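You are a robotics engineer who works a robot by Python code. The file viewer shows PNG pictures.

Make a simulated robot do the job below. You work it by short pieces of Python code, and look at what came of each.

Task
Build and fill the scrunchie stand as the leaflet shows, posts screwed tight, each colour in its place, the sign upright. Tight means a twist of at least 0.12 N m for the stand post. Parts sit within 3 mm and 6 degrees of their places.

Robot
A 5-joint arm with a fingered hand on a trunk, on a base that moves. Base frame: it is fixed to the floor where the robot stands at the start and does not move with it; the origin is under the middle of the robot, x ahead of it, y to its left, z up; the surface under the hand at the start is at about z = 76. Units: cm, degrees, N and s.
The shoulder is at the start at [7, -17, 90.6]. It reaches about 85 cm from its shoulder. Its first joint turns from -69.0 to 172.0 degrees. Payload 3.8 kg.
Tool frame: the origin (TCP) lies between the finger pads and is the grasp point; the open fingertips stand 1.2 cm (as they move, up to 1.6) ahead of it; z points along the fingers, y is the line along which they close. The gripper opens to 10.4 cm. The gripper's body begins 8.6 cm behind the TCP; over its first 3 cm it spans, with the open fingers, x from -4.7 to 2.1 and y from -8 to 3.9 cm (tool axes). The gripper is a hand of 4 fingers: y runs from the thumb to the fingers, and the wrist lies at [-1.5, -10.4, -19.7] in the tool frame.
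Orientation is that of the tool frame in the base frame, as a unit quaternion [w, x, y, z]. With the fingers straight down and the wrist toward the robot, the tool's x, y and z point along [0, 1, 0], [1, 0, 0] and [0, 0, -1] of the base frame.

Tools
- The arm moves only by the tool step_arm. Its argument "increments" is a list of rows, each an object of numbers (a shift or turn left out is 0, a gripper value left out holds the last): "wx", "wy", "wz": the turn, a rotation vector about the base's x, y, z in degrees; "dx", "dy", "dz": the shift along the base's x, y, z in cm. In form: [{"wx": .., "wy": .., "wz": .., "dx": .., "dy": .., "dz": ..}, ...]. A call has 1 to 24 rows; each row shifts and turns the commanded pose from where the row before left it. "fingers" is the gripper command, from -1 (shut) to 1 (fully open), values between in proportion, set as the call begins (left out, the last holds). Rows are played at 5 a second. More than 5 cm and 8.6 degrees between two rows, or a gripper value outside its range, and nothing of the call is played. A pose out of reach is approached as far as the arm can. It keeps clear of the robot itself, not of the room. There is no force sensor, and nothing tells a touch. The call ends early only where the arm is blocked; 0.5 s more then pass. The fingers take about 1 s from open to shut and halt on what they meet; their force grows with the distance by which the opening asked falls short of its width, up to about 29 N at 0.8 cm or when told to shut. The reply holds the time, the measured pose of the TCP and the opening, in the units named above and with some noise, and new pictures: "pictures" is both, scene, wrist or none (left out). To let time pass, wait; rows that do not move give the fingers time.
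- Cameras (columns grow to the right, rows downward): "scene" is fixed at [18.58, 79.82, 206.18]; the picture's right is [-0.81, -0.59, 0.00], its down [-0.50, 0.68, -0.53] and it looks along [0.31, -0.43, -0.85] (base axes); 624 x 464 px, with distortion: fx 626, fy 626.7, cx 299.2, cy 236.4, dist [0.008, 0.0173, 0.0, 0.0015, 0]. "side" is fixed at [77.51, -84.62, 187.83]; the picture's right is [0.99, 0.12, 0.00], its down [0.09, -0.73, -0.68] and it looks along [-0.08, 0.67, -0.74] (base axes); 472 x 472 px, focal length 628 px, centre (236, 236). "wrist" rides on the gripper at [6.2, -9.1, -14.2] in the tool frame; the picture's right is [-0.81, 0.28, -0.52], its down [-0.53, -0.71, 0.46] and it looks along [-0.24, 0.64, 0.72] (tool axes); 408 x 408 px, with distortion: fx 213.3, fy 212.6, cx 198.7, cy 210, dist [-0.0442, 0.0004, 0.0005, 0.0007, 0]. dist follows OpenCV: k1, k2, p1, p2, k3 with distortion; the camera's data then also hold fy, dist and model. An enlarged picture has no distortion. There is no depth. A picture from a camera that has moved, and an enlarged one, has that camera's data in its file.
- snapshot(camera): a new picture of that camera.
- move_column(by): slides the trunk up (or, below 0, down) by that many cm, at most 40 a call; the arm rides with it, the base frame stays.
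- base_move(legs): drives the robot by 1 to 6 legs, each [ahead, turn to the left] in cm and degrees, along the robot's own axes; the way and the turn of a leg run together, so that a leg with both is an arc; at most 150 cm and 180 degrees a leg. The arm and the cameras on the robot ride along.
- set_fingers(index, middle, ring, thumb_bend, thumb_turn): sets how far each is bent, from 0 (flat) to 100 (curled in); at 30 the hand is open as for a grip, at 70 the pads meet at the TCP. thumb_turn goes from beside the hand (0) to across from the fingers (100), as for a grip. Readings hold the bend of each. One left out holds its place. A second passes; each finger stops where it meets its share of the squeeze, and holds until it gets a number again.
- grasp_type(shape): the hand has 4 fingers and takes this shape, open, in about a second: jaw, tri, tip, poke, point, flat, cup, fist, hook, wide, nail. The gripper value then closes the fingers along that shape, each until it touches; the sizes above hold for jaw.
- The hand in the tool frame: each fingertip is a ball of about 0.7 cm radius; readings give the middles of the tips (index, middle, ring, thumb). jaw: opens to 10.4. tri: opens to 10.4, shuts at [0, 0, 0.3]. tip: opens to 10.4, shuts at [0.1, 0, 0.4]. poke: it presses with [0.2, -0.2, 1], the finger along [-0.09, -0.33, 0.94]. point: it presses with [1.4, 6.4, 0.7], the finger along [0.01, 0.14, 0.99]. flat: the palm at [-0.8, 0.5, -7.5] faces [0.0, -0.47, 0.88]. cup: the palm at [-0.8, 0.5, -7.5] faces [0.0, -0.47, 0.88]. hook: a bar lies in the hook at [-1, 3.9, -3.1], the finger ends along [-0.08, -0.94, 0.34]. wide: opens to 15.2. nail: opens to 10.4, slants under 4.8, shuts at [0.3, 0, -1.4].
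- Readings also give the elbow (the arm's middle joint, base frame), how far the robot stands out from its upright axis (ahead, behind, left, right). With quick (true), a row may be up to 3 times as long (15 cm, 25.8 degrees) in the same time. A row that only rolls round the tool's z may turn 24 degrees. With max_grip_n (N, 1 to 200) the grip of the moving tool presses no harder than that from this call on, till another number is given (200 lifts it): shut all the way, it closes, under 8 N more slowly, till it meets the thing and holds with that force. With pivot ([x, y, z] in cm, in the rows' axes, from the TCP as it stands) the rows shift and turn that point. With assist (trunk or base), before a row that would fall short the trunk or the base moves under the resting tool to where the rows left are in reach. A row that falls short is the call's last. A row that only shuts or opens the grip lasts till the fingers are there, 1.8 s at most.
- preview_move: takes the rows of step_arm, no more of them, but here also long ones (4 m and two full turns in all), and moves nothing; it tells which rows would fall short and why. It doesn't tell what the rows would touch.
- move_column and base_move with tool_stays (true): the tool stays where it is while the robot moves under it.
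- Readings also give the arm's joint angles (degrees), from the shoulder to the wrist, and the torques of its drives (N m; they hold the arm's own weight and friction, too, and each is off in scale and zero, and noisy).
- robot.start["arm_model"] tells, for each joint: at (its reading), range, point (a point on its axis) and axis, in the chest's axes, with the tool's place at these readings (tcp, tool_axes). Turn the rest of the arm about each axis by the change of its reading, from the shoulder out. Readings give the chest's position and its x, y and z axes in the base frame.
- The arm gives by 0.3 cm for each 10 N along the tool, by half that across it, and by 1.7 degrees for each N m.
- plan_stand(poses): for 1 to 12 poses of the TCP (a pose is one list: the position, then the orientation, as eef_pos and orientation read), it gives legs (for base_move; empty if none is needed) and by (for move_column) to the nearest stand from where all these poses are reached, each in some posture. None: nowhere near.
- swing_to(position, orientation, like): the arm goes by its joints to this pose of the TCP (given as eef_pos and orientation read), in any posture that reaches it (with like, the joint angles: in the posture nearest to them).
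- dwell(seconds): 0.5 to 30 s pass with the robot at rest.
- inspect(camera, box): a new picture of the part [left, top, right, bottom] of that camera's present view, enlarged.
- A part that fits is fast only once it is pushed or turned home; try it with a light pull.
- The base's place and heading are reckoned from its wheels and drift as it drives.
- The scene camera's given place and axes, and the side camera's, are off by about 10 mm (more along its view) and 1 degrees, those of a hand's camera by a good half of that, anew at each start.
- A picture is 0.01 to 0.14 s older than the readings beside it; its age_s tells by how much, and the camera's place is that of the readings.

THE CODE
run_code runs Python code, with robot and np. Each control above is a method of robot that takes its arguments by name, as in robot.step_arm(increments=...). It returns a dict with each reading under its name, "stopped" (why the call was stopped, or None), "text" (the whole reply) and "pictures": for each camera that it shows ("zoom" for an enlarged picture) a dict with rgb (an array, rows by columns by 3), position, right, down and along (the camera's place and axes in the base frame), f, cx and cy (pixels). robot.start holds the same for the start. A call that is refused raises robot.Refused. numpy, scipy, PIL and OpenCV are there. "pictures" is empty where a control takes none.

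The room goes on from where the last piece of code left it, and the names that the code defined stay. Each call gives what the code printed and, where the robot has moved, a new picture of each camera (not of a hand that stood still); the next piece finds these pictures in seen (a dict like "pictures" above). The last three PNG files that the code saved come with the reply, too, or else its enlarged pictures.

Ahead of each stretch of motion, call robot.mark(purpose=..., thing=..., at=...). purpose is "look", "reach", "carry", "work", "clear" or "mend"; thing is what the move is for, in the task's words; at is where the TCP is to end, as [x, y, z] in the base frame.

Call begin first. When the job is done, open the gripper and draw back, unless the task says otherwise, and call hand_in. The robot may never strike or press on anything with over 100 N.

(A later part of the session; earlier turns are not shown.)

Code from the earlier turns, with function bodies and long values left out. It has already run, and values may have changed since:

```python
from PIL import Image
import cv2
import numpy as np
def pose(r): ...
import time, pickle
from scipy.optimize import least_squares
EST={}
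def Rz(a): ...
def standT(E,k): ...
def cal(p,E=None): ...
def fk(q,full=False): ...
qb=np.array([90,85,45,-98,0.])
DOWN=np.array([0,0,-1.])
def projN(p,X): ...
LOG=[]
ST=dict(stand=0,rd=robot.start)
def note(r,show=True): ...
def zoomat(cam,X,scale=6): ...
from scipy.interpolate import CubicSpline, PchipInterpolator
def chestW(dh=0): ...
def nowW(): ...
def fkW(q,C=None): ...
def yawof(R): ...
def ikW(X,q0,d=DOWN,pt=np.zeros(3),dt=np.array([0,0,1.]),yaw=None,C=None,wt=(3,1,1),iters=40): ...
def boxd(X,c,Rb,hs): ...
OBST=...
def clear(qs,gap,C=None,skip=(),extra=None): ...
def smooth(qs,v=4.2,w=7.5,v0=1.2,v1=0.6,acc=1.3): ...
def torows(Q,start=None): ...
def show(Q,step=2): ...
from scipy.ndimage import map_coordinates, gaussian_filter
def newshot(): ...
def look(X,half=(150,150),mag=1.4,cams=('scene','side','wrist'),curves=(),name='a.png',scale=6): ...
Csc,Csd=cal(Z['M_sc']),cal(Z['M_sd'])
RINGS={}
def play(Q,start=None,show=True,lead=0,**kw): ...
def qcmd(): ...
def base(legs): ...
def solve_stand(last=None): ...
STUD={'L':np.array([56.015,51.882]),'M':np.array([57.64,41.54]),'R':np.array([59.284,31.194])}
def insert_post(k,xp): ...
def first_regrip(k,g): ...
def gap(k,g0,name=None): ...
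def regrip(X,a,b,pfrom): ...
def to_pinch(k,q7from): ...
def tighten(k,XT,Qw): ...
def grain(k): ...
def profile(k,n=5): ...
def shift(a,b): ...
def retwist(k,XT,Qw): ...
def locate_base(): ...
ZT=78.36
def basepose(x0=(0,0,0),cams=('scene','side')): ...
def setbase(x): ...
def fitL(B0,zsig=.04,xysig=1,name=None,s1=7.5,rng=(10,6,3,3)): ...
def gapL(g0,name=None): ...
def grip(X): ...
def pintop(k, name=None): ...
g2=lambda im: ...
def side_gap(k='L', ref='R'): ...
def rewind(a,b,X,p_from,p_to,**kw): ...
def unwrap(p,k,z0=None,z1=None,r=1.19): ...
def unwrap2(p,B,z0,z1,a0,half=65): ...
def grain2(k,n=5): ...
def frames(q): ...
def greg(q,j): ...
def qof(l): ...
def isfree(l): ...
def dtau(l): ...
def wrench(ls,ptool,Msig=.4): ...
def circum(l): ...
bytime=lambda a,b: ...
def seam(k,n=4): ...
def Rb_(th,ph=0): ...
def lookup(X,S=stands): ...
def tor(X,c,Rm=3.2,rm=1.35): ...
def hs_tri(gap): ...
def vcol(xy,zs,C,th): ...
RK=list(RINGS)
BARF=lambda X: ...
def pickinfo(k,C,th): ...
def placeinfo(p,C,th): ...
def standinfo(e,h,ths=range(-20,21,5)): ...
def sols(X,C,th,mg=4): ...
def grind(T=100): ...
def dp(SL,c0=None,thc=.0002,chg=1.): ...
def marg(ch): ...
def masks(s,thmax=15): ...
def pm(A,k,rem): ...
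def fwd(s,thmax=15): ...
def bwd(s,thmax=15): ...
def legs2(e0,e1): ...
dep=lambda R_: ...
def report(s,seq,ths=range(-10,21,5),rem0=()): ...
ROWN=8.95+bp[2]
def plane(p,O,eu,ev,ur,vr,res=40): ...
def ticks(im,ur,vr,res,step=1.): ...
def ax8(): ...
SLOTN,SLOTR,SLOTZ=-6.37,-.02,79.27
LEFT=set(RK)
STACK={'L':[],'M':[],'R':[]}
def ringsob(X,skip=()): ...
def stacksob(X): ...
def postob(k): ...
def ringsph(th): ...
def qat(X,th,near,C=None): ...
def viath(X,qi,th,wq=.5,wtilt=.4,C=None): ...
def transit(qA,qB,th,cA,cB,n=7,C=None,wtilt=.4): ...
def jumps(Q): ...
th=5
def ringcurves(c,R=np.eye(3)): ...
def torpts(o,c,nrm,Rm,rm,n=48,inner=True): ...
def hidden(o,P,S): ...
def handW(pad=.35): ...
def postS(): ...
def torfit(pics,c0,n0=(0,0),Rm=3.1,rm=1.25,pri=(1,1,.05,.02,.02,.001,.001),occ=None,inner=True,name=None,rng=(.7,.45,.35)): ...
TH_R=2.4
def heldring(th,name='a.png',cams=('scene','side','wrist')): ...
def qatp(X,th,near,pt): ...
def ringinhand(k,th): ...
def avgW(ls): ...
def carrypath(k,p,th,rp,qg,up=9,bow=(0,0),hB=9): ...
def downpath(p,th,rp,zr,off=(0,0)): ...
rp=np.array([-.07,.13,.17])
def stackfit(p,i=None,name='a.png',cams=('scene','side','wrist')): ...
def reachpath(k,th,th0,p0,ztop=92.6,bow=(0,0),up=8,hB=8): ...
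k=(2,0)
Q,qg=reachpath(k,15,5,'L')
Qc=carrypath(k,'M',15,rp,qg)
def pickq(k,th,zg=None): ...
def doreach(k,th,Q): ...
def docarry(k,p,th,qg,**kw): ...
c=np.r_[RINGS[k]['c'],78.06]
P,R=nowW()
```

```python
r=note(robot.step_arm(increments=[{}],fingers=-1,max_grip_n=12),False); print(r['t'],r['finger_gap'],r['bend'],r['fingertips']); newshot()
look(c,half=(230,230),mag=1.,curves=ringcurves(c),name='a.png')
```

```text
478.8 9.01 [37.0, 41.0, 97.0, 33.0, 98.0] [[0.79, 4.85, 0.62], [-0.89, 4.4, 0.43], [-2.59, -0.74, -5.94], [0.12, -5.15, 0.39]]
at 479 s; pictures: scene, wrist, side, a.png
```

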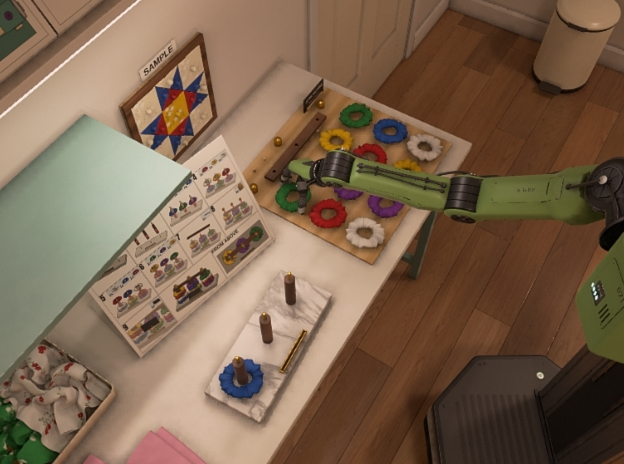

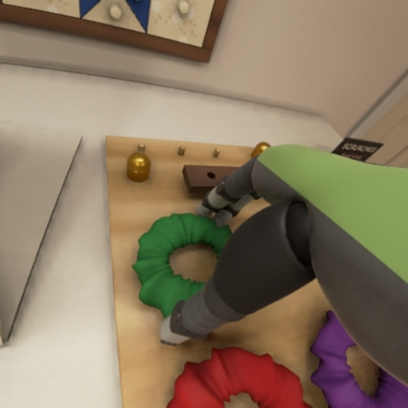

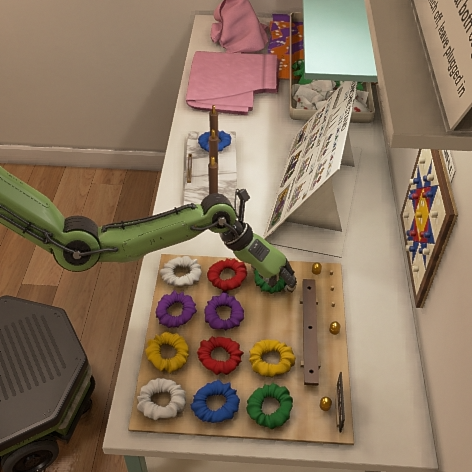

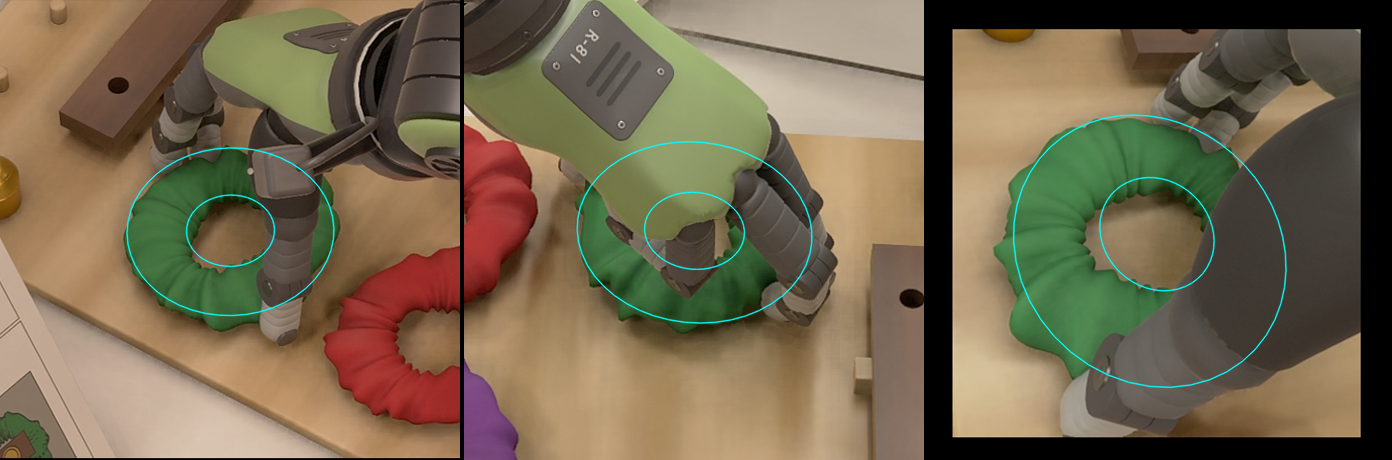

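```python
r=note(robot.dwell(seconds=.5),False); print(r['t'],r['finger_gap'],r['bend'],r['fingertips']); ST['cmdW']=avgW(LOG[-4:]); ST['rp']=ringinhand(k,th); print(ST['rp']); x,_=heldring(th)
```

```text
479.3 9.02 [37.0, 41.0, 100.0, 33.0, 98.0] [[0.79, 4.85, 0.62], [-0.89, 4.4, 0.43], [-2.49, -0.58, -6.28], [0.12, -5.15, 0.39]]
[-0.145 -0.226  0.209]
ring [76.16  6.61 77.81] tilt [ 3.5 -0.2] [100, 39, 143] in hand [ 0.02 -0.22  0.56] wrist only [ 0.21 -0.26  0.35]
at 479 s; pictures: scene, wrist, side, a.png
```

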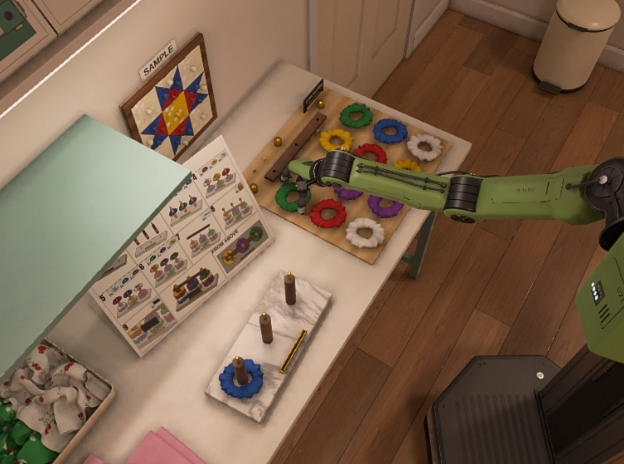

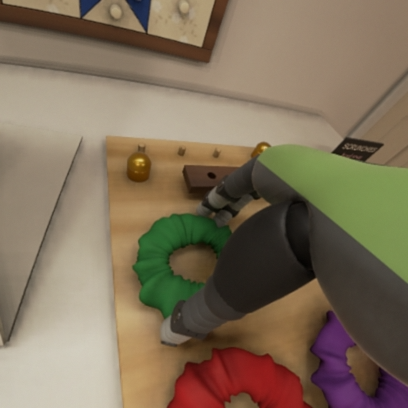

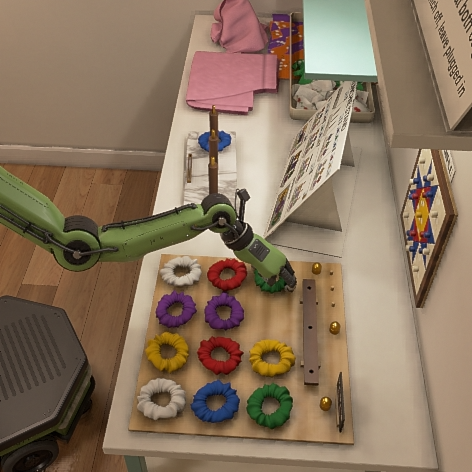

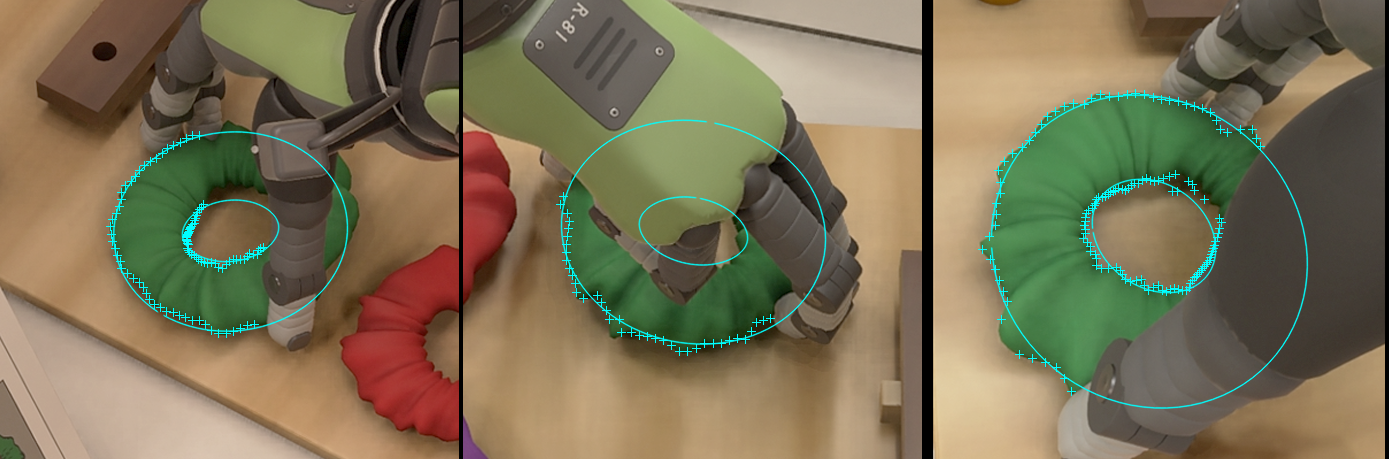

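```python
def docarry(k,p,th,qg,lead=0,gk={},**kw):
    Q=carrypath(k,p,th,ST['rp'],qg,**kw)
    robot.mark(purpose='carry',thing=RINGS[k]['col']+' scrunchie',at=[*STUD[p].round(1).tolist(),max(83.9,ZT+TH_R*(len(STACK[p])+.5)+.3)])
    r=play(Q,start=ST['cmd'],lead=lead,**gk); print(r['bend'],r['fingertips']); LEFT.discard(k); ST['tgt']=None
    ST['rp'][1]=ringinhand(k,th)[1]
    x,_=heldring(th); e=(nowW()[0]+nowW()[1]@ST['rp'])[:2]-STUD[p]; print('off: by camera',(x[:2]-STUD[p]).round(2),'by arm',e.round(2)); return x
ST['rp']=np.array([-.03,-.22,.21])
x=docarry(k,'M',th,qg,lead=3,gk=dict(fingers=-1,max_grip_n=15))
```

```text
{'rings': (2.9, 0, 29), 'bar': (3.5, 0, 0), 'board': (4.1, 0, 22), 'caps': (5.8, 0, 21), 'leaflet': (3.9, 2, 22), 'R': (3.7, 7, 26), 'M': (2.1, 12, 27), 'L': (5.9, 12, 22)} (array([1.9, 4.4, 6.7, 6. , 5.1]), np.float64(17.7))
t 483.1 gap 8.99 q [ 47.7  -5.3  77.8 -86.5  18.2] tq [16.4  -2.06  5.22  0.66  0.09] err [-0.03  0.02 -0.02] [-0.29  0.14  0.14] world [57.87 40.53 93.29] yaw 26.5
[37.0, 42.0, 100.0, 33.0, 98.0] [[0.77, 4.58, 0.59], [-0.89, 4.4, 0.43], [-2.5, -0.42, -6.45], [0.04, -5.02, 0.37]]
ring [57.8  40.45 92.93] tilt [3.5 2.2] [152, 120, 126] in hand [-0.13 -0.1   0.34] wrist only [ 0.2  -0.32  0.28]
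off: by camera [0.11 0.02] by arm [-0.03  0.02]
at 483 s; pictures: scene, wrist, side, a.png
```

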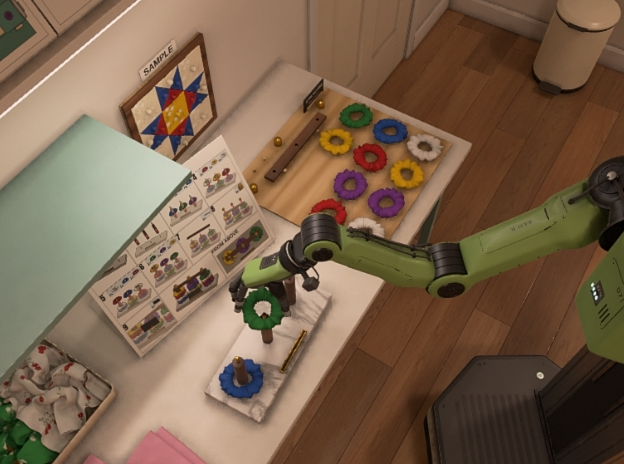

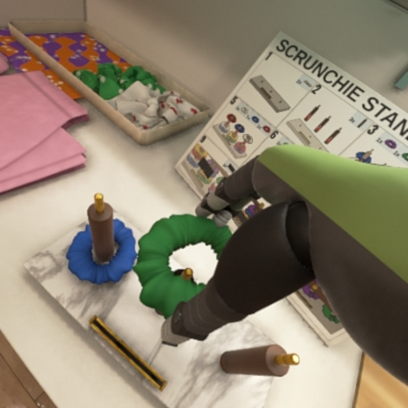

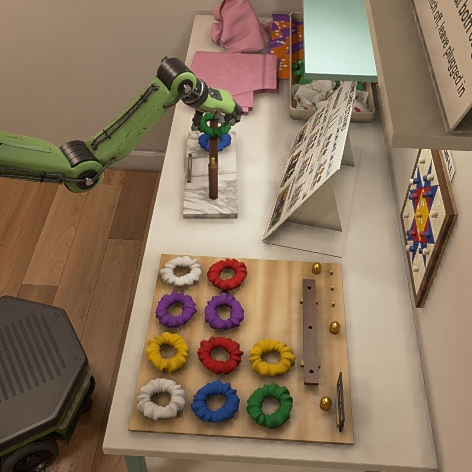

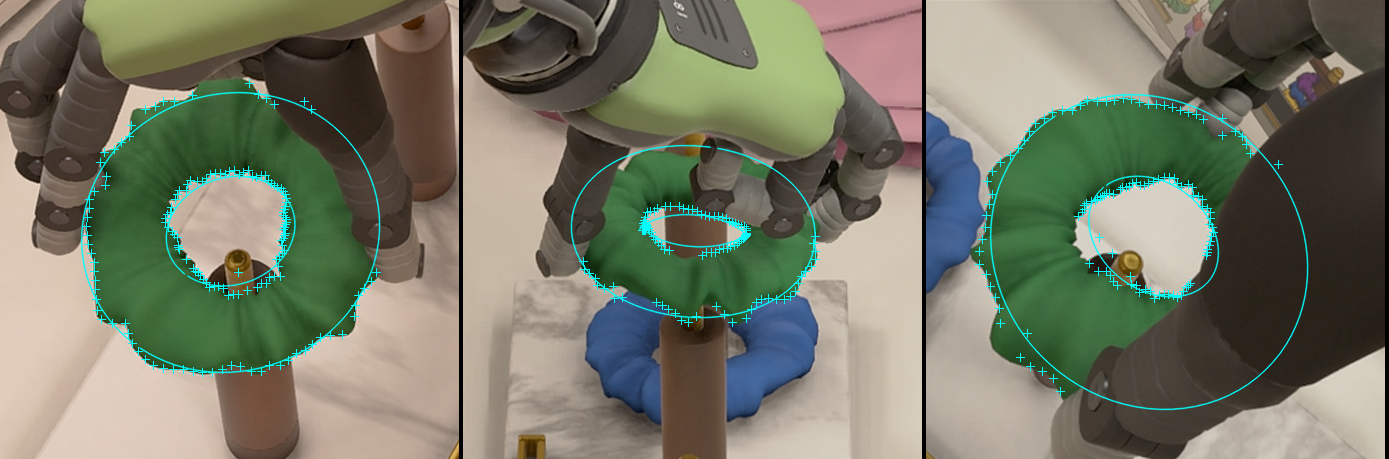

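```python
def doplace(k,p,th,x,zr=None,w=.6):
    P,R=nowW(); Rm,t=standT(EST,ST['stand']); Pc=Rm@ST['cmd'][0]+t; Pa=.5*(P+Pc)
    rp=ST['rp']; e=x[:3]-(Pa+R@rp); e[2]*=.5; rp=rp+R.T@(w*np.clip(e,-.4,.4)); ST['rp']=rp
    zr=max(83.75,ZT+TH_R*(len(STACK[p])+.5)+.15) if zr is None else zr
    r=play(downpath(p,th,rp,zr),start=ST['cmd']); assert not r['stopped']
    robot.mark(purpose='clear',thing=RINGS[k]['col']+' scrunchie',at=[*STUD[p].round(1).tolist(),93])
    r=note(robot.step_arm(increments=[{}],fingers=1.0),False); print('open t',r['t'],r['bend'],np.array(r['fingertips'])[[0,1,3],1]); STACK[p].append(RINGS[k]['col'])
    return stackfit(p)
x=doplace(k,'M',th,x)
k2=(1,1); Q,qg2=reachpath(k2,5,15,'M'); show(Q,2)
```

```text
t 484.5 gap 8.99 q [ 40.8  -5.1  71.  -72.8  17.6] tq [17.8  -0.84  5.76  0.7   0.05] err [ 0.16  0.01 -0.17] [-0.35  0.06  0.26] world [57.98 40.51 83.84] yaw 26.3
open t 486.1 [30.0, 30.0, 95.0, 32.0, 97.0] [ 5.81  5.9  -5.98]
M 0 ring off [ 0.13 -0.32 -0.28] tilt [1.7 0.9] [135, 95, 97]
reach {'M': (5.0, 0, 0), 'rings': (1.0, 13, 4), 'board': (0.3, 14, 4)} {'R': (4.6, 0, 15), 'stacks': (4.6, 0, 4)} (array([3.3, 5. , 6.8, 7.1, 7.2]), np.float64(5.0))
17 [[57.8, 40.5, 86.0, 15.0], [57.9, 39.6, 93.3, 13.8], [59.2, 31.3, 95.5, 14.6], [60.9, 22.3, 94.9, 13.5], [62.6, 13.4, 92.7, 10.7], [64.3, 5.1, 89.5, 7.4], [65.9, -2.2, 85.4, 7.0], [66.6, -4.8, 81.0, 5.0], [66.6, -4.8, 78.2, 5.0]]
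at 486 s; pictures: scene, wrist, side, a.png
```

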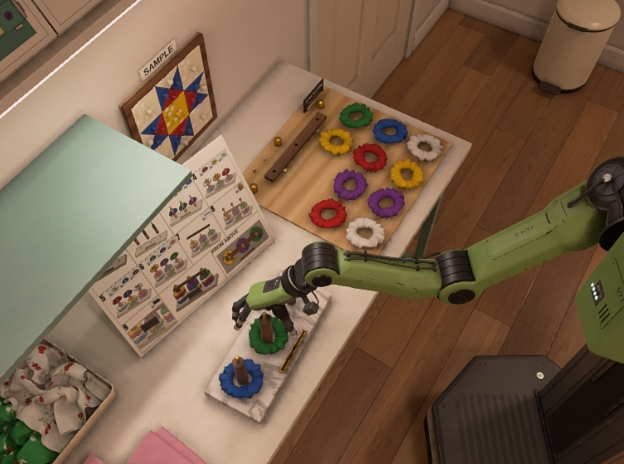

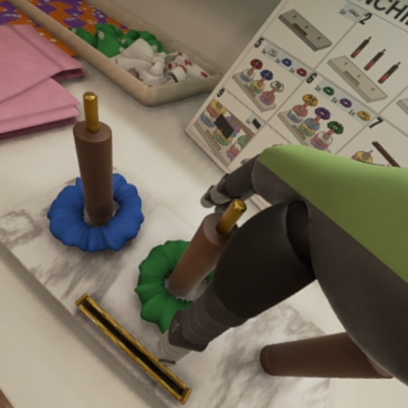

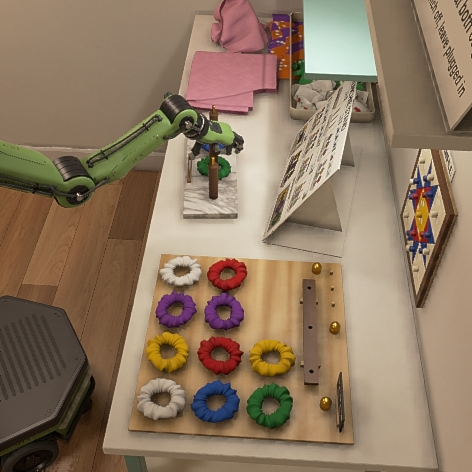

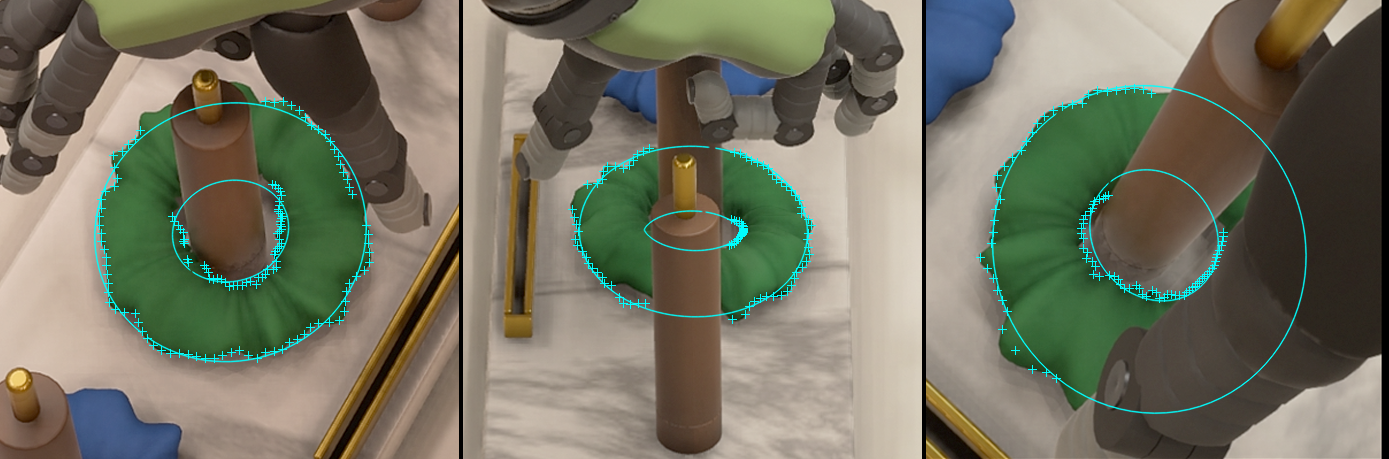

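```python
def flatfit(p,i,cams=('scene','side','wrist')):
    c0=np.r_[STUD[p],ZT+TH_R*(i+.5)]; occ=np.vstack([handW(),postS()]); out=[]
    for c_ in cams:
        pc=zoomat(c_,c0,6 if c_!='wrist' else 3)
        if pc is None: continue
        pc=cal(pc); x,n=torfit([pc],c0,(0,0),3.07,1.22,(1,1,.002,.001,.001,.05,.05),occ); out.append(pc); print('  ',c_,(x[:2]-c0[:2]).round(2),x[5:].round(2),n)
    return out
pcs=flatfit('M',0); flatfit('L',0)
for p_,c_ in((Csc,'scene'),(Csd,'side')):
    for kk in[(2,0),(2,1)]: print(kk,c_,(torfit([dict(p_,cam=c_)],np.r_[RINGS[kk]['c'],78.05],(0,0),3.07,1.22,(1,1,.002,.001,.001,.05,.05))[0][:2]-RINGS[kk]['c']).round(2))
def top(p_,c,zz,rs=(1.19,1.85,4.3)):
    im=plane(p_,np.r_[c,zz],np.array([0,1.,0]),np.array([1.,0,0]),(5.5,-5.5),(5.5,-5.5),30).copy()
    for rr in rs: cv2.circle(im,(165,165),int(rr*30),(0,255,255),1)
    return im
Image.fromarray(np.vstack([np.hstack([top(p_,STUD['M'],79.56) for p_ in pcs]+[top(pcs[2],STUD['M'],78.4)]),np.hstack([top(Csc,RINGS[2,0]['c'],78.05),top(Csd,RINGS[2,0]['c'],78.05),top(Csc,RINGS[2,3]['c'],78.05),top(Csd,RINGS[2,3]['c'],78.05)])])).save('a.png')
```

```text
scene [ 0.   -0.29] [2.95 1.28] [145]
   side [ 0.28 -0.7 ] [3.04 1.24] [108]
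   wrist [-0.04 -0.3 ] [3.   1.23] [103]
   scene [0.01 0.07] [3.11 1.2 ] [148]
   side [ 0.43 -0.07] [3.08 1.23] [9]
   wrist [-0.35 -0.14] [2.88 1.3 ] [135]
(2, 0) scene [-0.    0.01]
(2, 1) scene [ 0.05 -0.05]
(2, 0) side [-0.03 -0.08]
(2, 1) side [-0.01 -0.01]
at 486 s; pictures: a.png
```

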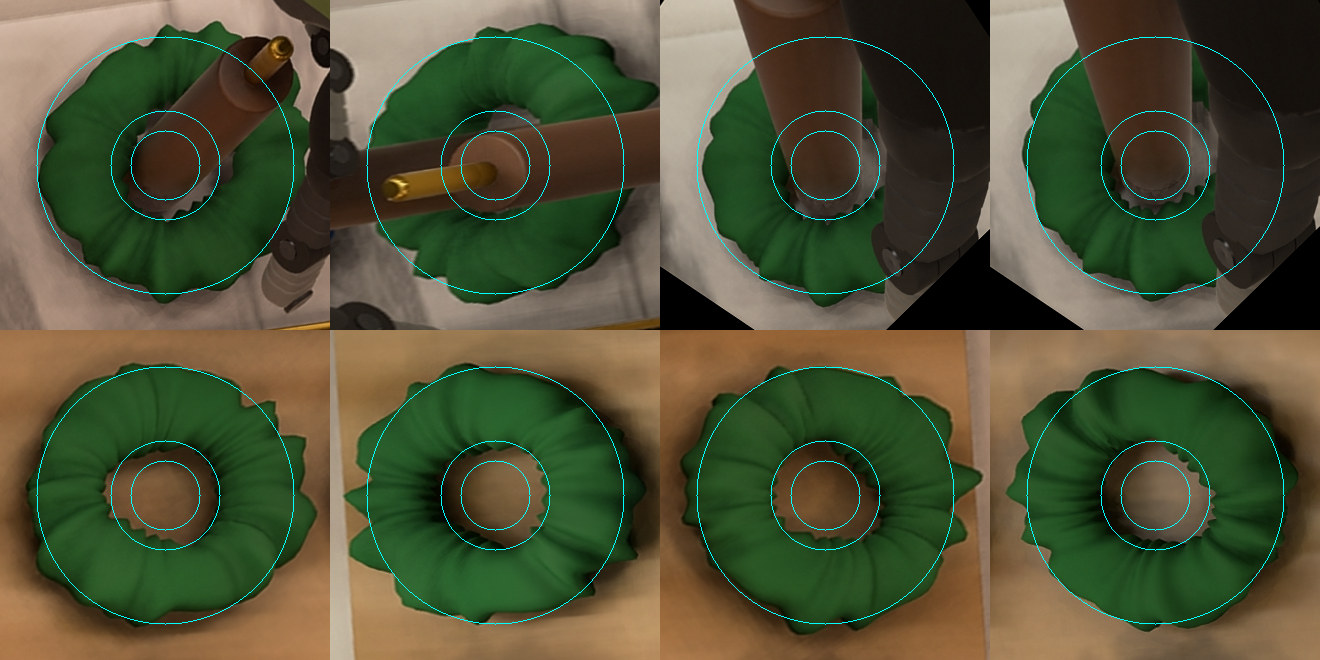

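```python
from scipy.optimize import minimize
A_=np.array([[1,*kk] for kk in RK]); co=np.linalg.lstsq(A_,np.array([RINGS[kk]['c'] for kk in RK]),rcond=None)[0]; print(np.round(np.array([RINGS[kk]['c'] for kk in RK])-A_@co,2).T, co)
_ph,_ps=np.meshgrid(np.radians(np.arange(0,360,1.5)),np.radians(np.arange(35,150,8.)))
TN=np.c_[(np.cos(_ph)*np.cos(_ps)).ravel(),(np.sin(_ph)*np.cos(_ps)).ravel(),np.sin(_ps).ravel()]; TP=np.c_[3.07*np.cos(_ph).ravel(),3.07*np.sin(_ph).ravel(),0*_ph.ravel()]+1.15*TN
def hpimg(p,c):
    s=p['f']/np.linalg.norm(p['position']-c); g=np.log(p['rgb'].astype(float).sum(2)+15); return gaussian_filter(g,.04*s)-gaussian_filter(g,.22*s)
def creasefit(k,pics,c0,occ,free_z=False,rot0=None,above=None):
    cs=np.r_[RINGS[k]['c'],78.05]; D=[]
    for p in pics:
        ref=Csc if p['cam']!='side' else Csd; v0=ref['position']-cs; v0/=np.linalg.norm(v0)
        a=map_coordinates(hpimg(ref,cs),projN(ref,cs+TP).T[::-1],order=1); D.append((p,hpimg(p,c0),np.tanh(a/.04),TN@v0>.45))
    def masks(x):
        Rr=Rz(np.radians(x[3])); out=[]
        for p,g,a,m0 in D:
            v=p['position']-c0; v/=np.linalg.norm(v); P=c0+x[:3]+TP@Rr.T; o_=occ if p['cam']!='wrist' else occ[np.linalg.norm(occ[:,:3]-p['position'],axis=1)>occ[:,3]+2]
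            out.append(m0&(TN@Rr.T@v>.45)&~hidden(p['position'],P,o_))
        return out
    def ncc(x,ms):
        P=c0+x[:3]+TP@Rz(np.radians(x[3])).T; out=[]
        for (p,g,a,_),m in zip(D,ms):
            if m.sum()<200: out.append(0); continue
            b=np.tanh(map_coordinates(g,projN(p,P[m]).T[::-1],order=1)/.04); out.append(np.corrcoef(a[m],b)[0,1])
        return out
    best=[]
    rots=np.arange(0,360,2.) if rot0 is None else rot0+np.arange(-24,24.1,1.5)
    for r0 in rots[::8]:
        ms=masks(np.r_[0,0,0,r0])
        best+=[(sum(ncc(np.r_[dx,dy,0,r_],ms)),dx,dy,r_) for r_ in r0+np.arange(8)*(rots[1]-rots[0]) for dx in np.arange(-.6,.61,.15) for dy in np.arange(-.6,.61,.15)]
    s,dx,dy,r_=max(best); x=np.r_[dx,dy,0,r_]; ms=masks(x)
    o=minimize(lambda u:-sum(ncc(np.r_[u[:2],u[2] if free_z else 0,u[3]*20],ms)),x/[1,1,1,20],method='Nelder-Mead',options=dict(initial_simplex=x/[1,1,1,20]+np.vstack([np.zeros(4),np.eye(4)*.06]),xatol=.004,fatol=1e-4)).x
    x=np.r_[o[:2],o[2] if free_z else 0,o[3]*20]; return x.round(2),np.round(ncc(x,ms),2),[int(m.sum()) for m in ms]
occ=np.vstack([handW(),postS()])
for kk,p,r0 in[((2,0),'M',55),((2,1),'L',84)]:
    c0=np.r_[STUD[p],79.56]; pcs=[cal(zoomat(c_,c0,6 if c_!='wrist' else 3)) for c_ in('scene','side','wrist')]
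    for pc in pcs: print(p,pc['cam'],creasefit(kk,[pc],c0,occ,rot0=r0))
    print(p,'all',creasefit(kk,pcs,c0,occ,True,rot0=r0))
```

```text
[[ 0.03  0.03 -0.13  0.01  0.    0.03  0.04  0.04 -0.04  0.01 -0.02 -0.  ]
 [ 0.02 -0.01 -0.06 -0.01 -0.01  0.07  0.02  0.03 -0.02 -0.02 -0.01 -0.  ]] [[ 55.574   4.93 ]
 [ 10.379   0.669]
 [  0.679 -10.556]]
M scene (array([ 0.49, -0.14,  0.  , 59.45]), array([0.42]), [2237])
M side (array([ 0.21, -0.09,  0.  , 29.85]), array([0.23]), [1611])
M wrist (array([ 0.29, -0.41,  0.  , 57.76]), array([0.45]), [1227])
M all (array([ 0.51, -0.48, -0.69, 55.84]), array([0.4 , 0.06, 0.53]), [2248, 1487, 1170])
L scene (array([ 0.15,  0.31,  0.  , 84.46]), array([0.48]), [2186])
L side (array([  0.6,   0.6,   0. , 118.5]), array([0]), [0])
L wrist (array([-0.  ,  0.01,  0.  , 84.57]), array([0.52]), [2100])
L all (array([ 0.19,  0.22, -0.33, 84.2 ]), array([0.44, 0.  , 0.47]), [2186, 4, 2088])
at 486 s; pictures: 815_zoom.png, 816_zoom.png, 817_zoom.png
```

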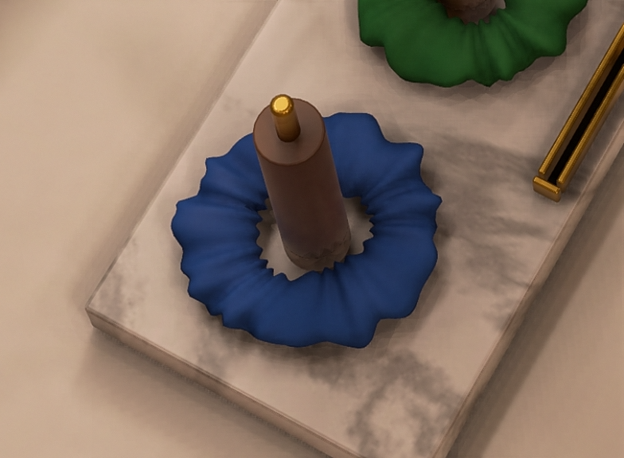

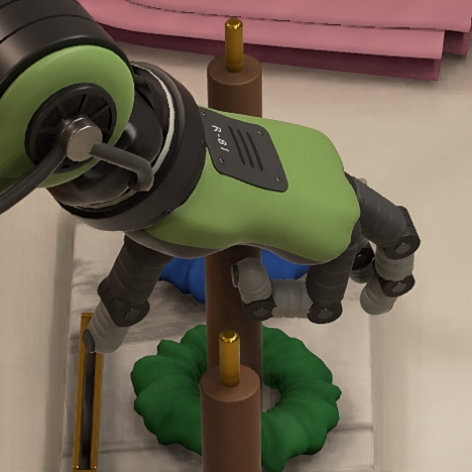

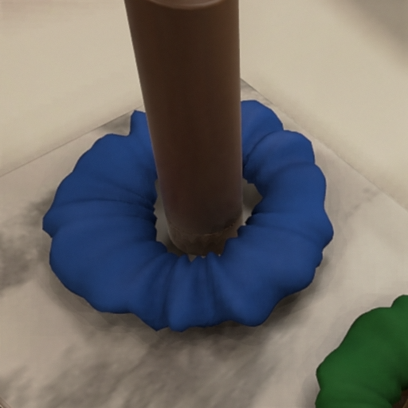

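```python
def postpts():
    return np.array([[*STUD[k],z_,1.19 if z_<88.0 else .4] for k in 'LMR' for z_ in list(np.arange(79,88,.8))+[89,89.8,90.7]]+[[*(STUD[k]+.8*np.array([np.cos(a),np.sin(a)])),88.4,.42] for k in 'LMR' for a in np.arange(0,6.28,.785)])
def densehand(gap):
    S=hs_tri(gap); D=[]
    for a,b in[(0,1),(1,2),(2,3),(4,5),(5,6),(6,7),(8,9),(10,11),(11,12),(12,13),(13,15),(15,16),(16,17)]: D+=[S[a]+(S[b]-S[a])*s for s in np.linspace(0,1,4)]
    D+=[np.array([-2.8,3.,-6.2,1.2]),np.array([-2.8,2.8,-5,1.2]),S[18]]; return np.array(D)
def fineclear(q,DH,PP,C=None,skipM=False):
    c,Rc=C or chestW(); P,R=fk(q); P=c+Rc@P; R=Rc@R; X=P+DH[:,:3]@R.T
    d1=(np.linalg.norm(X[:,None]-PP[None,:,:3],axis=2)-DH[:,None,3]-PP[None,:,3]).min()
    d2=(boxd((PP[:,:3]-P)@R,np.array([-1.25,-.55,-9.6]),np.eye(3),np.array([3.45,4.45,2.9]))-PP[:,3]).min()
    d3=min((OBST['marble'](X)-DH[:,3]).min()+.7,(OBST['slot'](X)-DH[:,3]).min(),(OBST['table'](X)-DH[:,3]).min())
    return d1,d2,d3
OBST['slot']=lambda X:boxd(X,np.r_[STUD['M'],78.8]+ax8()[0]*SLOTN,Rz(np.radians(ROWN)),[.5,5.4,.47])
PP=postpts(); DH=densehand(10.2); TIP=np.array([.85,5.83,.3]); print(ST['rd']['fingertips'])
q0=qcmd(); C=chestW(); res=[]
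for al in(-120,-110,-100,-90,-70,-60):
    u=np.array([np.cos(np.radians(al)),np.sin(np.radians(al))]); Xp=np.r_[STUD['M']+4.95*u,79.65]; best=None
    for th_ in range(-20,21,5):
        for ph in range(-10,26,5):
            q,ep,et,_=ikW(Xp,q0,DOWN,pt=TIP,dt=Rb_(th_,ph).T@DOWN,wt=(5,1,1),C=C)
            if ep>.05 or et>.3: continue
            d=fineclear(q,DH,PP,C); X=fkW(q)[0]+DH[4:,:3]@fkW(q)[1].T; ds=(stacksob(X)-DH[4:,3]).min()+.8
            s=min(min(d),ds,1.6)-.006*np.hypot(th_,ph)
            if best is None or s>best[0]: best=(s,al,th_,ph,np.round(d,2),round(ds,2),round(yawof(fkW(q)[1])),q.round())
    print(best)
```

```text
[[0.75, 5.81, 0.31], [-0.81, 5.9, 0.32], [-2.56, -0.65, -5.63], [-0.04, -5.98, 0.15]]
(np.float64(1.047903664025134), -120, 5, -5, array([1.78, 1.09, 1.09]), np.float64(1.21), 37, array([ 19.,  -4.,  98., -75.,   1.]))
(np.float64(0.8736762372229417), -110, 10, -5, array([1.28, 1.11, 0.94]), np.float64(1.3), 30, array([ 18.,  -4.,  98., -74.,   9.]))
(np.float64(0.6974080985101784), -100, 15, -5, array([0.8 , 1.15, 0.79]), np.float64(1.41), 24, array([ 18.,  -3.,  98., -72.,  17.]))
(np.float64(0.19399222854233428), -90, 15, -10, array([0.3 , 0.88, 0.48]), np.float64(1.49), 24, array([ 16.,  -3.,  97., -64.,  16.]))
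(np.float64(-0.8368934640879946), -70, -15, 25, array([-0.66, -0.64,  1.23]), np.float64(0.39), 84, array([ 48.,  -1.,  61., -92., -54.]))
(np.float64(-0.9265288818099544), -60, -5, 25, array([-0.05, -0.77,  1.23]), np.float64(0.68), 58, array([ 52.,  -1.,  54., -93., -23.]))
at 486 s; pictures: none, as the robot has not moved
```

```python
al=-108; u=np.array([np.cos(np.radians(al)),np.sin(np.radians(al))]); TIP=np.array([.8,5.82,.3]); dtn=Rb_(10,-2).T@DOWN
Xe=np.r_[STUD['M']+4.92*u,79.62]; mv=np.array([0,1.,0])
def qn(X,near): 
    q,ep,et,_=ikW(X,near,DOWN,pt=TIP,dt=dtn,wt=(5,1,1)); assert ep<.05 and et<.3,(ep,et); return q
qe=qn(Xe,q0); Xs=Xe+[-.75,-.65,0]; qs_=qn(Xs,qe); P0=fkW(q0)[0]
qup=[qat([P0[0],P0[1],z_],15,q0) for z_ in(87.5,91.)]
qd=[qn(Xs+[-.3*(h>5),0,h],qs_) for h in(10.5,7,3.5)]
qm=viath(.5*(fkW(qup[1])[0]+fkW(qd[0])[0])+[0,0,2.3],.5*(qup[1]+qd[0]),12,wtilt=.1)
Qn=smooth([q0]+qup+[qm]+qd+[qs_],v=3.6,v0=1.3,v1=.8); show(Qn,1); print(jumps(Qn))
Qf=PchipInterpolator(np.arange(len(Qn)+1),np.vstack([q0,Qn]))(np.arange(0,len(Qn)+.01,.5))
print(np.round([fineclear(q,DH,PP) for q in Qf],1).T); print(np.round(fineclear(qe,DH,PP),2))
print([round((stacksob(fkW(q)[0]+DH[:,:3]@fkW(q)[1].T)-DH[:,3]).min(),2) for q in list(Qf[-6:])+[qe]])
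```

```text
11 [[57.8, 40.5, 85.8, 15.0], [57.9, 40.6, 88.8, 15.0], [57.2, 39.8, 91.7, 14.7], [55.2, 37.2, 92.8, 13.7], [53.1, 34.5, 92.5, 12.5], [51.2, 32.1, 91.2, 10.8], [50.3, 31.2, 88.2, 10.0], [50.7, 31.4, 85.0, 10.2], [50.8, 31.5, 82.5, 10.2], [50.8, 31.5, 80.7, 10.2], [50.8, 31.5, 79.6, 10.2]]
(array([ 5. ,  0.5, 11.2,  6.5,  2.5]), np.float64(17.7))
[[ 1.7  1.7  1.9  2.5  2.9  3.4  4.1  3.2  2.   1.6  1.9  3.   3.7  3.
   2.6  2.2  1.7  1.7  1.6  1.6  1.6  1.6  1.6]
 [-0.2  0.6  1.6  3.   4.5  5.5  6.7  7.3  7.4  7.4  7.2  7.2  6.5  5.1
   4.3  3.3  2.6  2.   1.6  1.7  1.7  1.7  1.7]
 [ 3.8  4.5  5.6  7.1  8.6  9.9 11.4 12.2 12.4 12.6 12.7 13.  11.8  9.9
   8.5  7.1  5.7  4.6  3.7  2.8  2.   1.4  0.9]]
[0.91 0.72 0.92]
[np.float64(2.85), np.float64(1.86), np.float64(1.15), np.float64(0.71), np.float64(0.51), np.float64(0.45), np.float64(-0.42)]
at 486 s; pictures: none, as the robot has not moved
```

```python
robot.mark(purpose='mend',thing='green scrunchie (centre it on the post)',at=fkW(qe)[0].round(1).tolist())
r=play(Qn,start=ST['cmd']); newshot(); f=np.array(r['fingertips']); P,R=nowW(); print(f[0],(P+R@f[0]).round(2),Xs.round(2))
pcs=flatfit('M',0); look(np.r_[STUD['M'],79.56]+[0,-2,0],half=(220,220),mag=1.05,curves=ringcurves(np.r_[STUD['M'],79.56]))
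```

```text
t 488.7 gap 10.17 q [ 19.4  -3.6  98.9 -78.4  10.1] tq [11.46 -1.81  5.81  0.64  0.08] err [ 0.13  0.04 -0.07] [-0.19 -0.06  0.27] world [50.91 31.51 79.5 ] yaw 30.1
[0.75 5.81 0.31] [55.54 35.12 79.52] [55.42 35.1  79.62]
   scene [ 0.01 -0.31] [2.96 1.29] [145]
   side [ 0.17 -0.77] [3.13 1.22] [74]
   wrist [-0.21 -0.52] [3.02 1.13] [129]
at 489 s; pictures: scene, wrist, side, a.png
```

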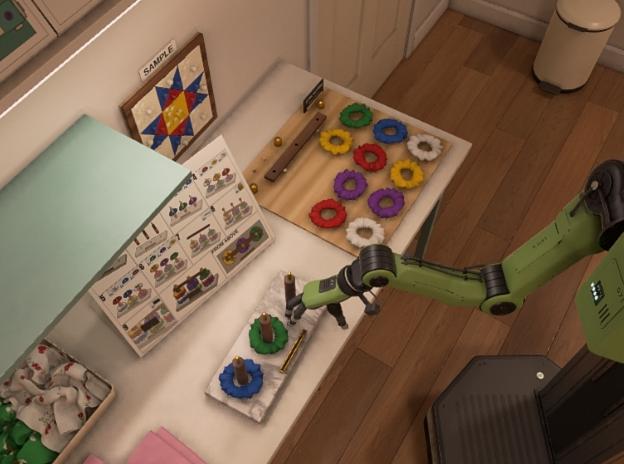

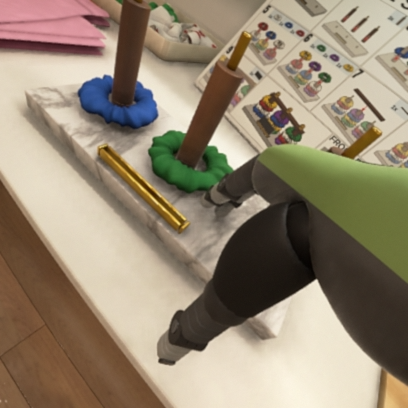

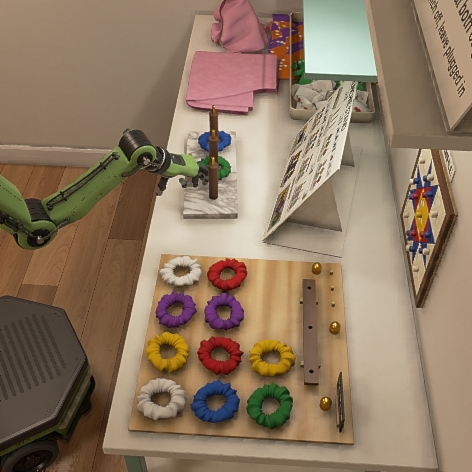

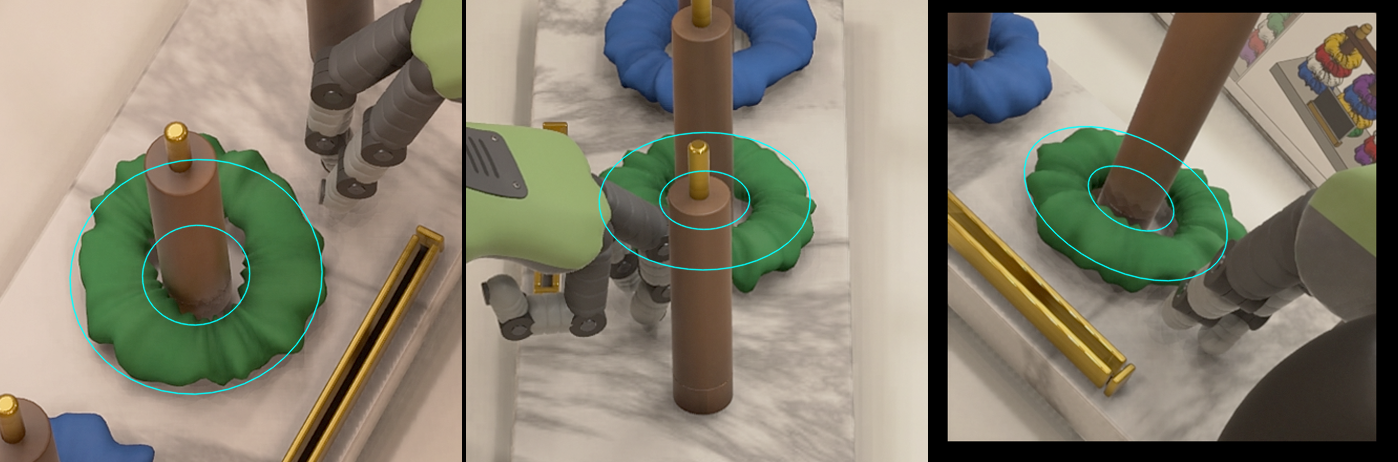

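```python
Q=smooth([qcmd(),qn(Xe+[-.1,-.35,0],qe),qn(Xe+[-.08,-.02,0],qe)],v=.5,v0=.45,v1=.3); print(len(Q))
r=play(Q,start=ST['cmd']); newshot(); f=np.array(r['fingertips']); P,R=nowW(); print(f[0],(P+R@f[0]).round(2),Xe.round(2))
pcs=flatfit('M',0); x=stackfit('M')
```

```text
3
t 489.8 gap 10.17 q [ 20.9  -3.6  96.6 -77.6  10.6] tq [12.51 -1.57  5.21  0.68  0.13] err [ 0.07  0.01 -0.09] [ 0.01  0.12 -0.21] world [51.53 32.11 79.48] yaw 29.7
[0.75 5.81 0.31] [56.19 35.68 79.5 ] [56.17 35.75 79.62]
   scene [0.32 0.04] [3.03 1.26] [136]
   side [ 0.49 -0.36] [3.09 1.21] [79]
   wrist [ 0.03 -0.11] [3.03 1.15] [130]
M 0 ring off [ 0.42  0.03 -0.3 ] tilt [-0.1  0.4] [137, 80, 128]
at 490 s; pictures: scene, wrist, side, a.png
```

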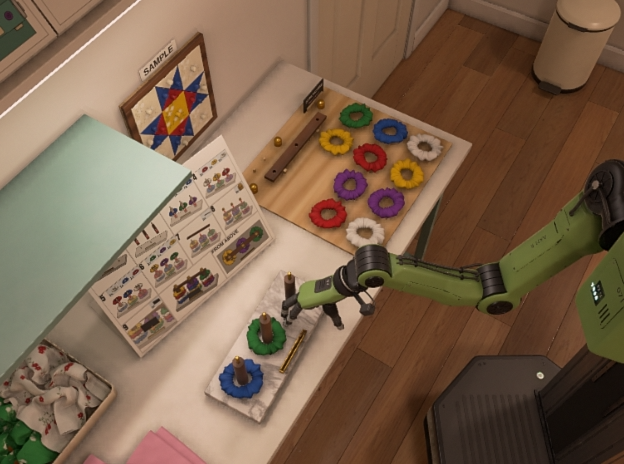

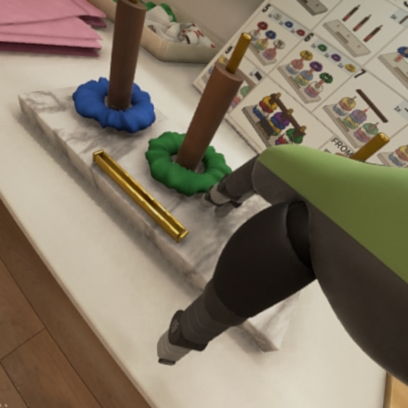

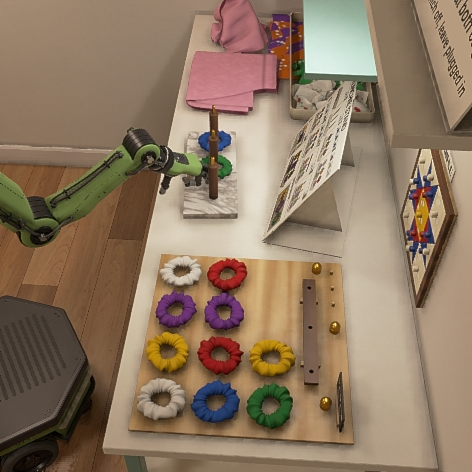

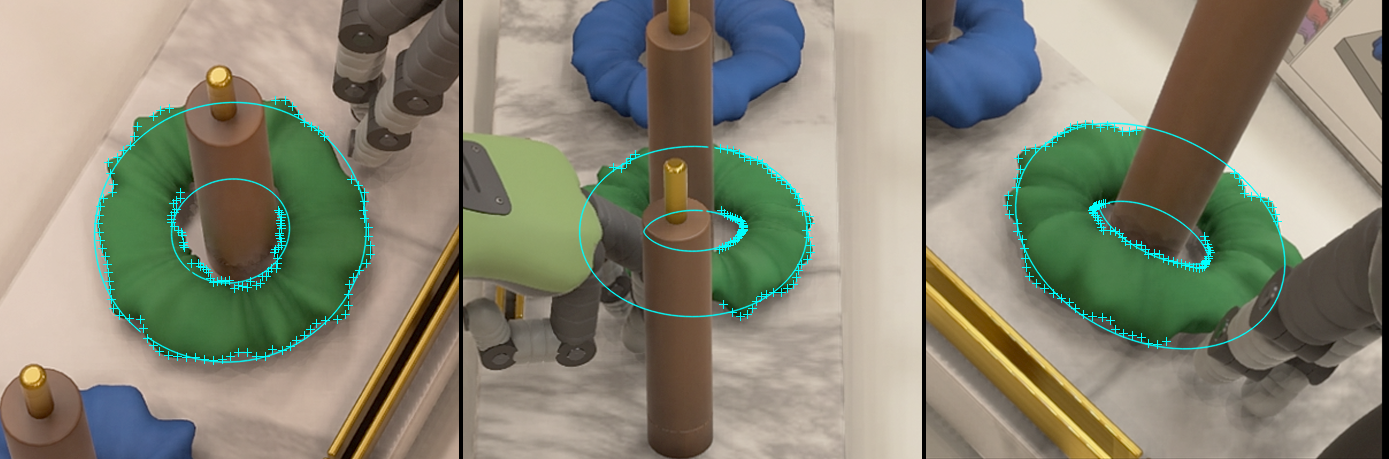

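```python
q0=qcmd(); RCM=np.r_[STUD['M']+[.42,.02],79.5]
def ringclear(q,excl):
    P,R=fkW(q); m=np.ones(len(DH),bool); m[excl]=False; X=P+DH[m,:3]@R.T
    return min((tor(X,RCM,3.1,1.25)-DH[m,3]).min(),(tor(X,np.r_[STUD['L'],79.5],3.1,1.25)-DH[m,3]).min())
t0=time.time()
for nm_,tip,excl in(('index',np.array([.75,5.81,.31]),[0,1,2,12,13]),('middle',np.array([-.81,5.9,.32]),[0,1,12,13,14])):
  for al in(-45,-30,-15,0,15,30,45):
    u=np.array([np.cos(np.radians(al)),np.sin(np.radians(al))]); out=[]
    for th_ in range(-35,41,5):
        for ph in range(-5,41,5):
            Xp=np.r_[RCM[:2]+5.1*u,79.75+(.8*abs(np.sin(np.radians(th_))) if (th_>0)==(nm_=='index') else 0)]
            q,ep,et,_=ikW(Xp,np.array([45,-3,65,-75,1.6*th_-10]),DOWN,pt=tip,dt=Rb_(th_,ph).T@DOWN,wt=(5,1,1),C=C,iters=12)
            if ep>.05 or et>.3: continue
            d=fineclear(q,DH,PP,C); ds=ringclear(q,excl)+.5
            out.append((round(min(min(d),ds,1.6)-.004*np.hypot(th_,ph),2),al,th_,ph,np.round(d,2),round(ds,2),round(yawof(fkW(q)[1])),q.round()))
    print(nm_,max(out,key=lambda o:o[0]))
print(time.time()-t0)
```

```text
index (np.float64(0.19), -45, 0, 30, array([0.77, 0.31, 1.32]), np.float64(1.1), 40, array([ 62.,  -1.,  33., -89.,  -3.]))
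index (np.float64(0.82), -30, 5, 35, array([0.96, 0.97, 1.27]), np.float64(1.94), -12, array([ 68.,  -2.,  22., -85.,  54.]))
index (np.float64(1.14), -15, 5, 30, array([2.09, 1.36, 1.26]), np.float64(1.84), 15, array([ 69.,  -2.,  19., -80.,  27.]))
index (np.float64(1.02), 0, 5, 25, array([1.89, 1.12, 1.27]), np.float64(1.8), 26, array([ 64.,  -2.,  29., -80.,  16.]))
index (np.float64(0.43), 15, -5, 20, array([0.59, 0.51, 1.32]), np.float64(1.47), 57, array([ 64.,  -3.,  28., -74., -20.]))
index (np.float64(-0.24), 30, 0, 20, array([ 0.55, -0.16,  1.33]), np.float64(1.69), 46, array([ 65.,  -4.,  25., -73.,  -6.]))
index (np.float64(-0.8), 45, -10, 20, array([ 0.03, -0.71,  1.32]), np.float64(1.52), 72, array([ 69.,  -5.,  17., -67., -35.]))
middle (np.float64(0.49), -45, 5, 35, array([0.91, 0.63, 1.37]), np.float64(0.86), -9, array([ 67.,  -3.,  23., -86.,  51.]))
middle (np.float64(0.67), -30, 10, 25, array([2.1 , 0.78, 1.36]), np.float64(0.79), 12, array([ 54.,  -3.,  49., -88.,  32.]))
middle (np.float64(0.66), -15, 20, 20, array([0.95, 0.77, 1.34]), np.float64(1.41), 3, array([ 47.,  -3.,  60., -83.,  45.]))
middle (np.float64(0.05), 0, 30, 15, array([0.27, 0.18, 1.32]), np.float64(1.44), 0, array([ 40.,  -4.,  68., -74.,  52.]))
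middle (np.float64(-0.43), 15, 40, 20, array([ 0.52, -0.25,  1.31]), np.float64(0.97), -9, array([ 38.,  -6.,  69., -69.,  68.]))
middle (np.float64(-1.0), 30, 40, -5, array([ 0.15, -0.84, -0.75]), np.float64(0.27), 6, array([ 27.,  -7.,  75., -47.,  43.]))
middle (np.float64(-1.72), 45, -15, 25, array([-0.36, -1.6 ,  1.21]), np.float64(0.01), 91, array([ 72.,  -6.,  10., -65., -57.]))
10.047565937042236
at 490 s; pictures: none, as the robot has not moved
```

```python
TIP=np.array([.75,5.81,.31]); dtn=Rb_(5,27).T@DOWN; u=np.array([np.cos(np.radians(-5)),np.sin(np.radians(-5))])
Xb=np.r_[RCM[:2]+5.15*u,79.7]; qb=qn(Xb,np.array([65,-2,27,-80,18.])); qb0=qn(Xb+[.7,0,0],qb); qb1=qn(Xb+[.7,-.3,2.2],qb)
print(qb.round(),np.round(fineclear(qb,DH,PP),2),np.round(fineclear(qn(Xb+[-.45,0,0],qb),DH,PP),2),np.round(fineclear(qb1,DH,PP),2))
def allclear(q):
    P,R=fkW(q); X=P+DH[:,:3]@R.T; d=fineclear(q,DH,PP,C)
    return np.array([d[0],d[1],d[2]+.4,(tor(X,RCM,3.1,1.25)-DH[:,3]).min()+.5])
dtn_=dtn; dtn=Rb_(10,-2).T@DOWN; Xn=fkW(q0)[0]+fkW(q0)[1]@TIP; qa1=qn(Xn+[-.3,-.4,1.8],q0); dtn=dtn_
W0=np.array([qa1+(qb1-qa1)*s for s in(.25,.5,.75)]); ss=np.linspace(0,4,21)
def cost(v):
    W=np.vstack([qa1,W0+v.reshape(3,5),qb1]); Qd=PchipInterpolator(np.arange(5),W)(ss)
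    return np.r_[np.concatenate([np.maximum(0,1.35-allclear(q)) for q in Qd[1:-1]])*6,np.diff(W,2,axis=0).ravel()*.12,v*.02]
t0=time.time(); so=least_squares(cost,np.tile([3,0,3,-5,0.],3),max_nfev=25); W=W0+so.x.reshape(3,5); print(time.time()-t0)
Qn=smooth([q0,qa1]+list(W)+[qb1,qb0],v=3,w=6,v0=1,v1=.8); show(Qn,1); print(jumps(Qn)); print(np.round([allclear(q) for q in Qn],1).T); print(np.round([fkW(q)[0]+fkW(q)[1]@TIP for q in Qn],1).tolist()); print(clear(Qn,10.2,skip=('L','M','R','stacks','marble','slot')))
```

```text
Traceback (most recent call last):
  File "code157", line 2, in <module>
    Xb=np.r_[RCM[:2]+5.15*u,79.7]; qb=qn(Xb,np.array([65,-2,27,-80,18.])); qb0=qn(Xb+[.7,0,0],qb); qb1=qn(Xb+[.7,-.3,2.2],qb)
                                                                               ~~^^^^^^^^^^^^^^^^
  File "code153", line 4, in qn
    q,ep,et,_=ikW(X,near,DOWN,pt=TIP,dt=dtn,wt=(5,1,1)); assert ep<.05 and et<.3,(ep,et); return q
                                                                ^^^^^^^^^^^^^^^^
AssertionError: (np.float64(1.85559584250092), np.float64(2.4215406613462065))
at 490 s; pictures: none, as the robot has not moved
```

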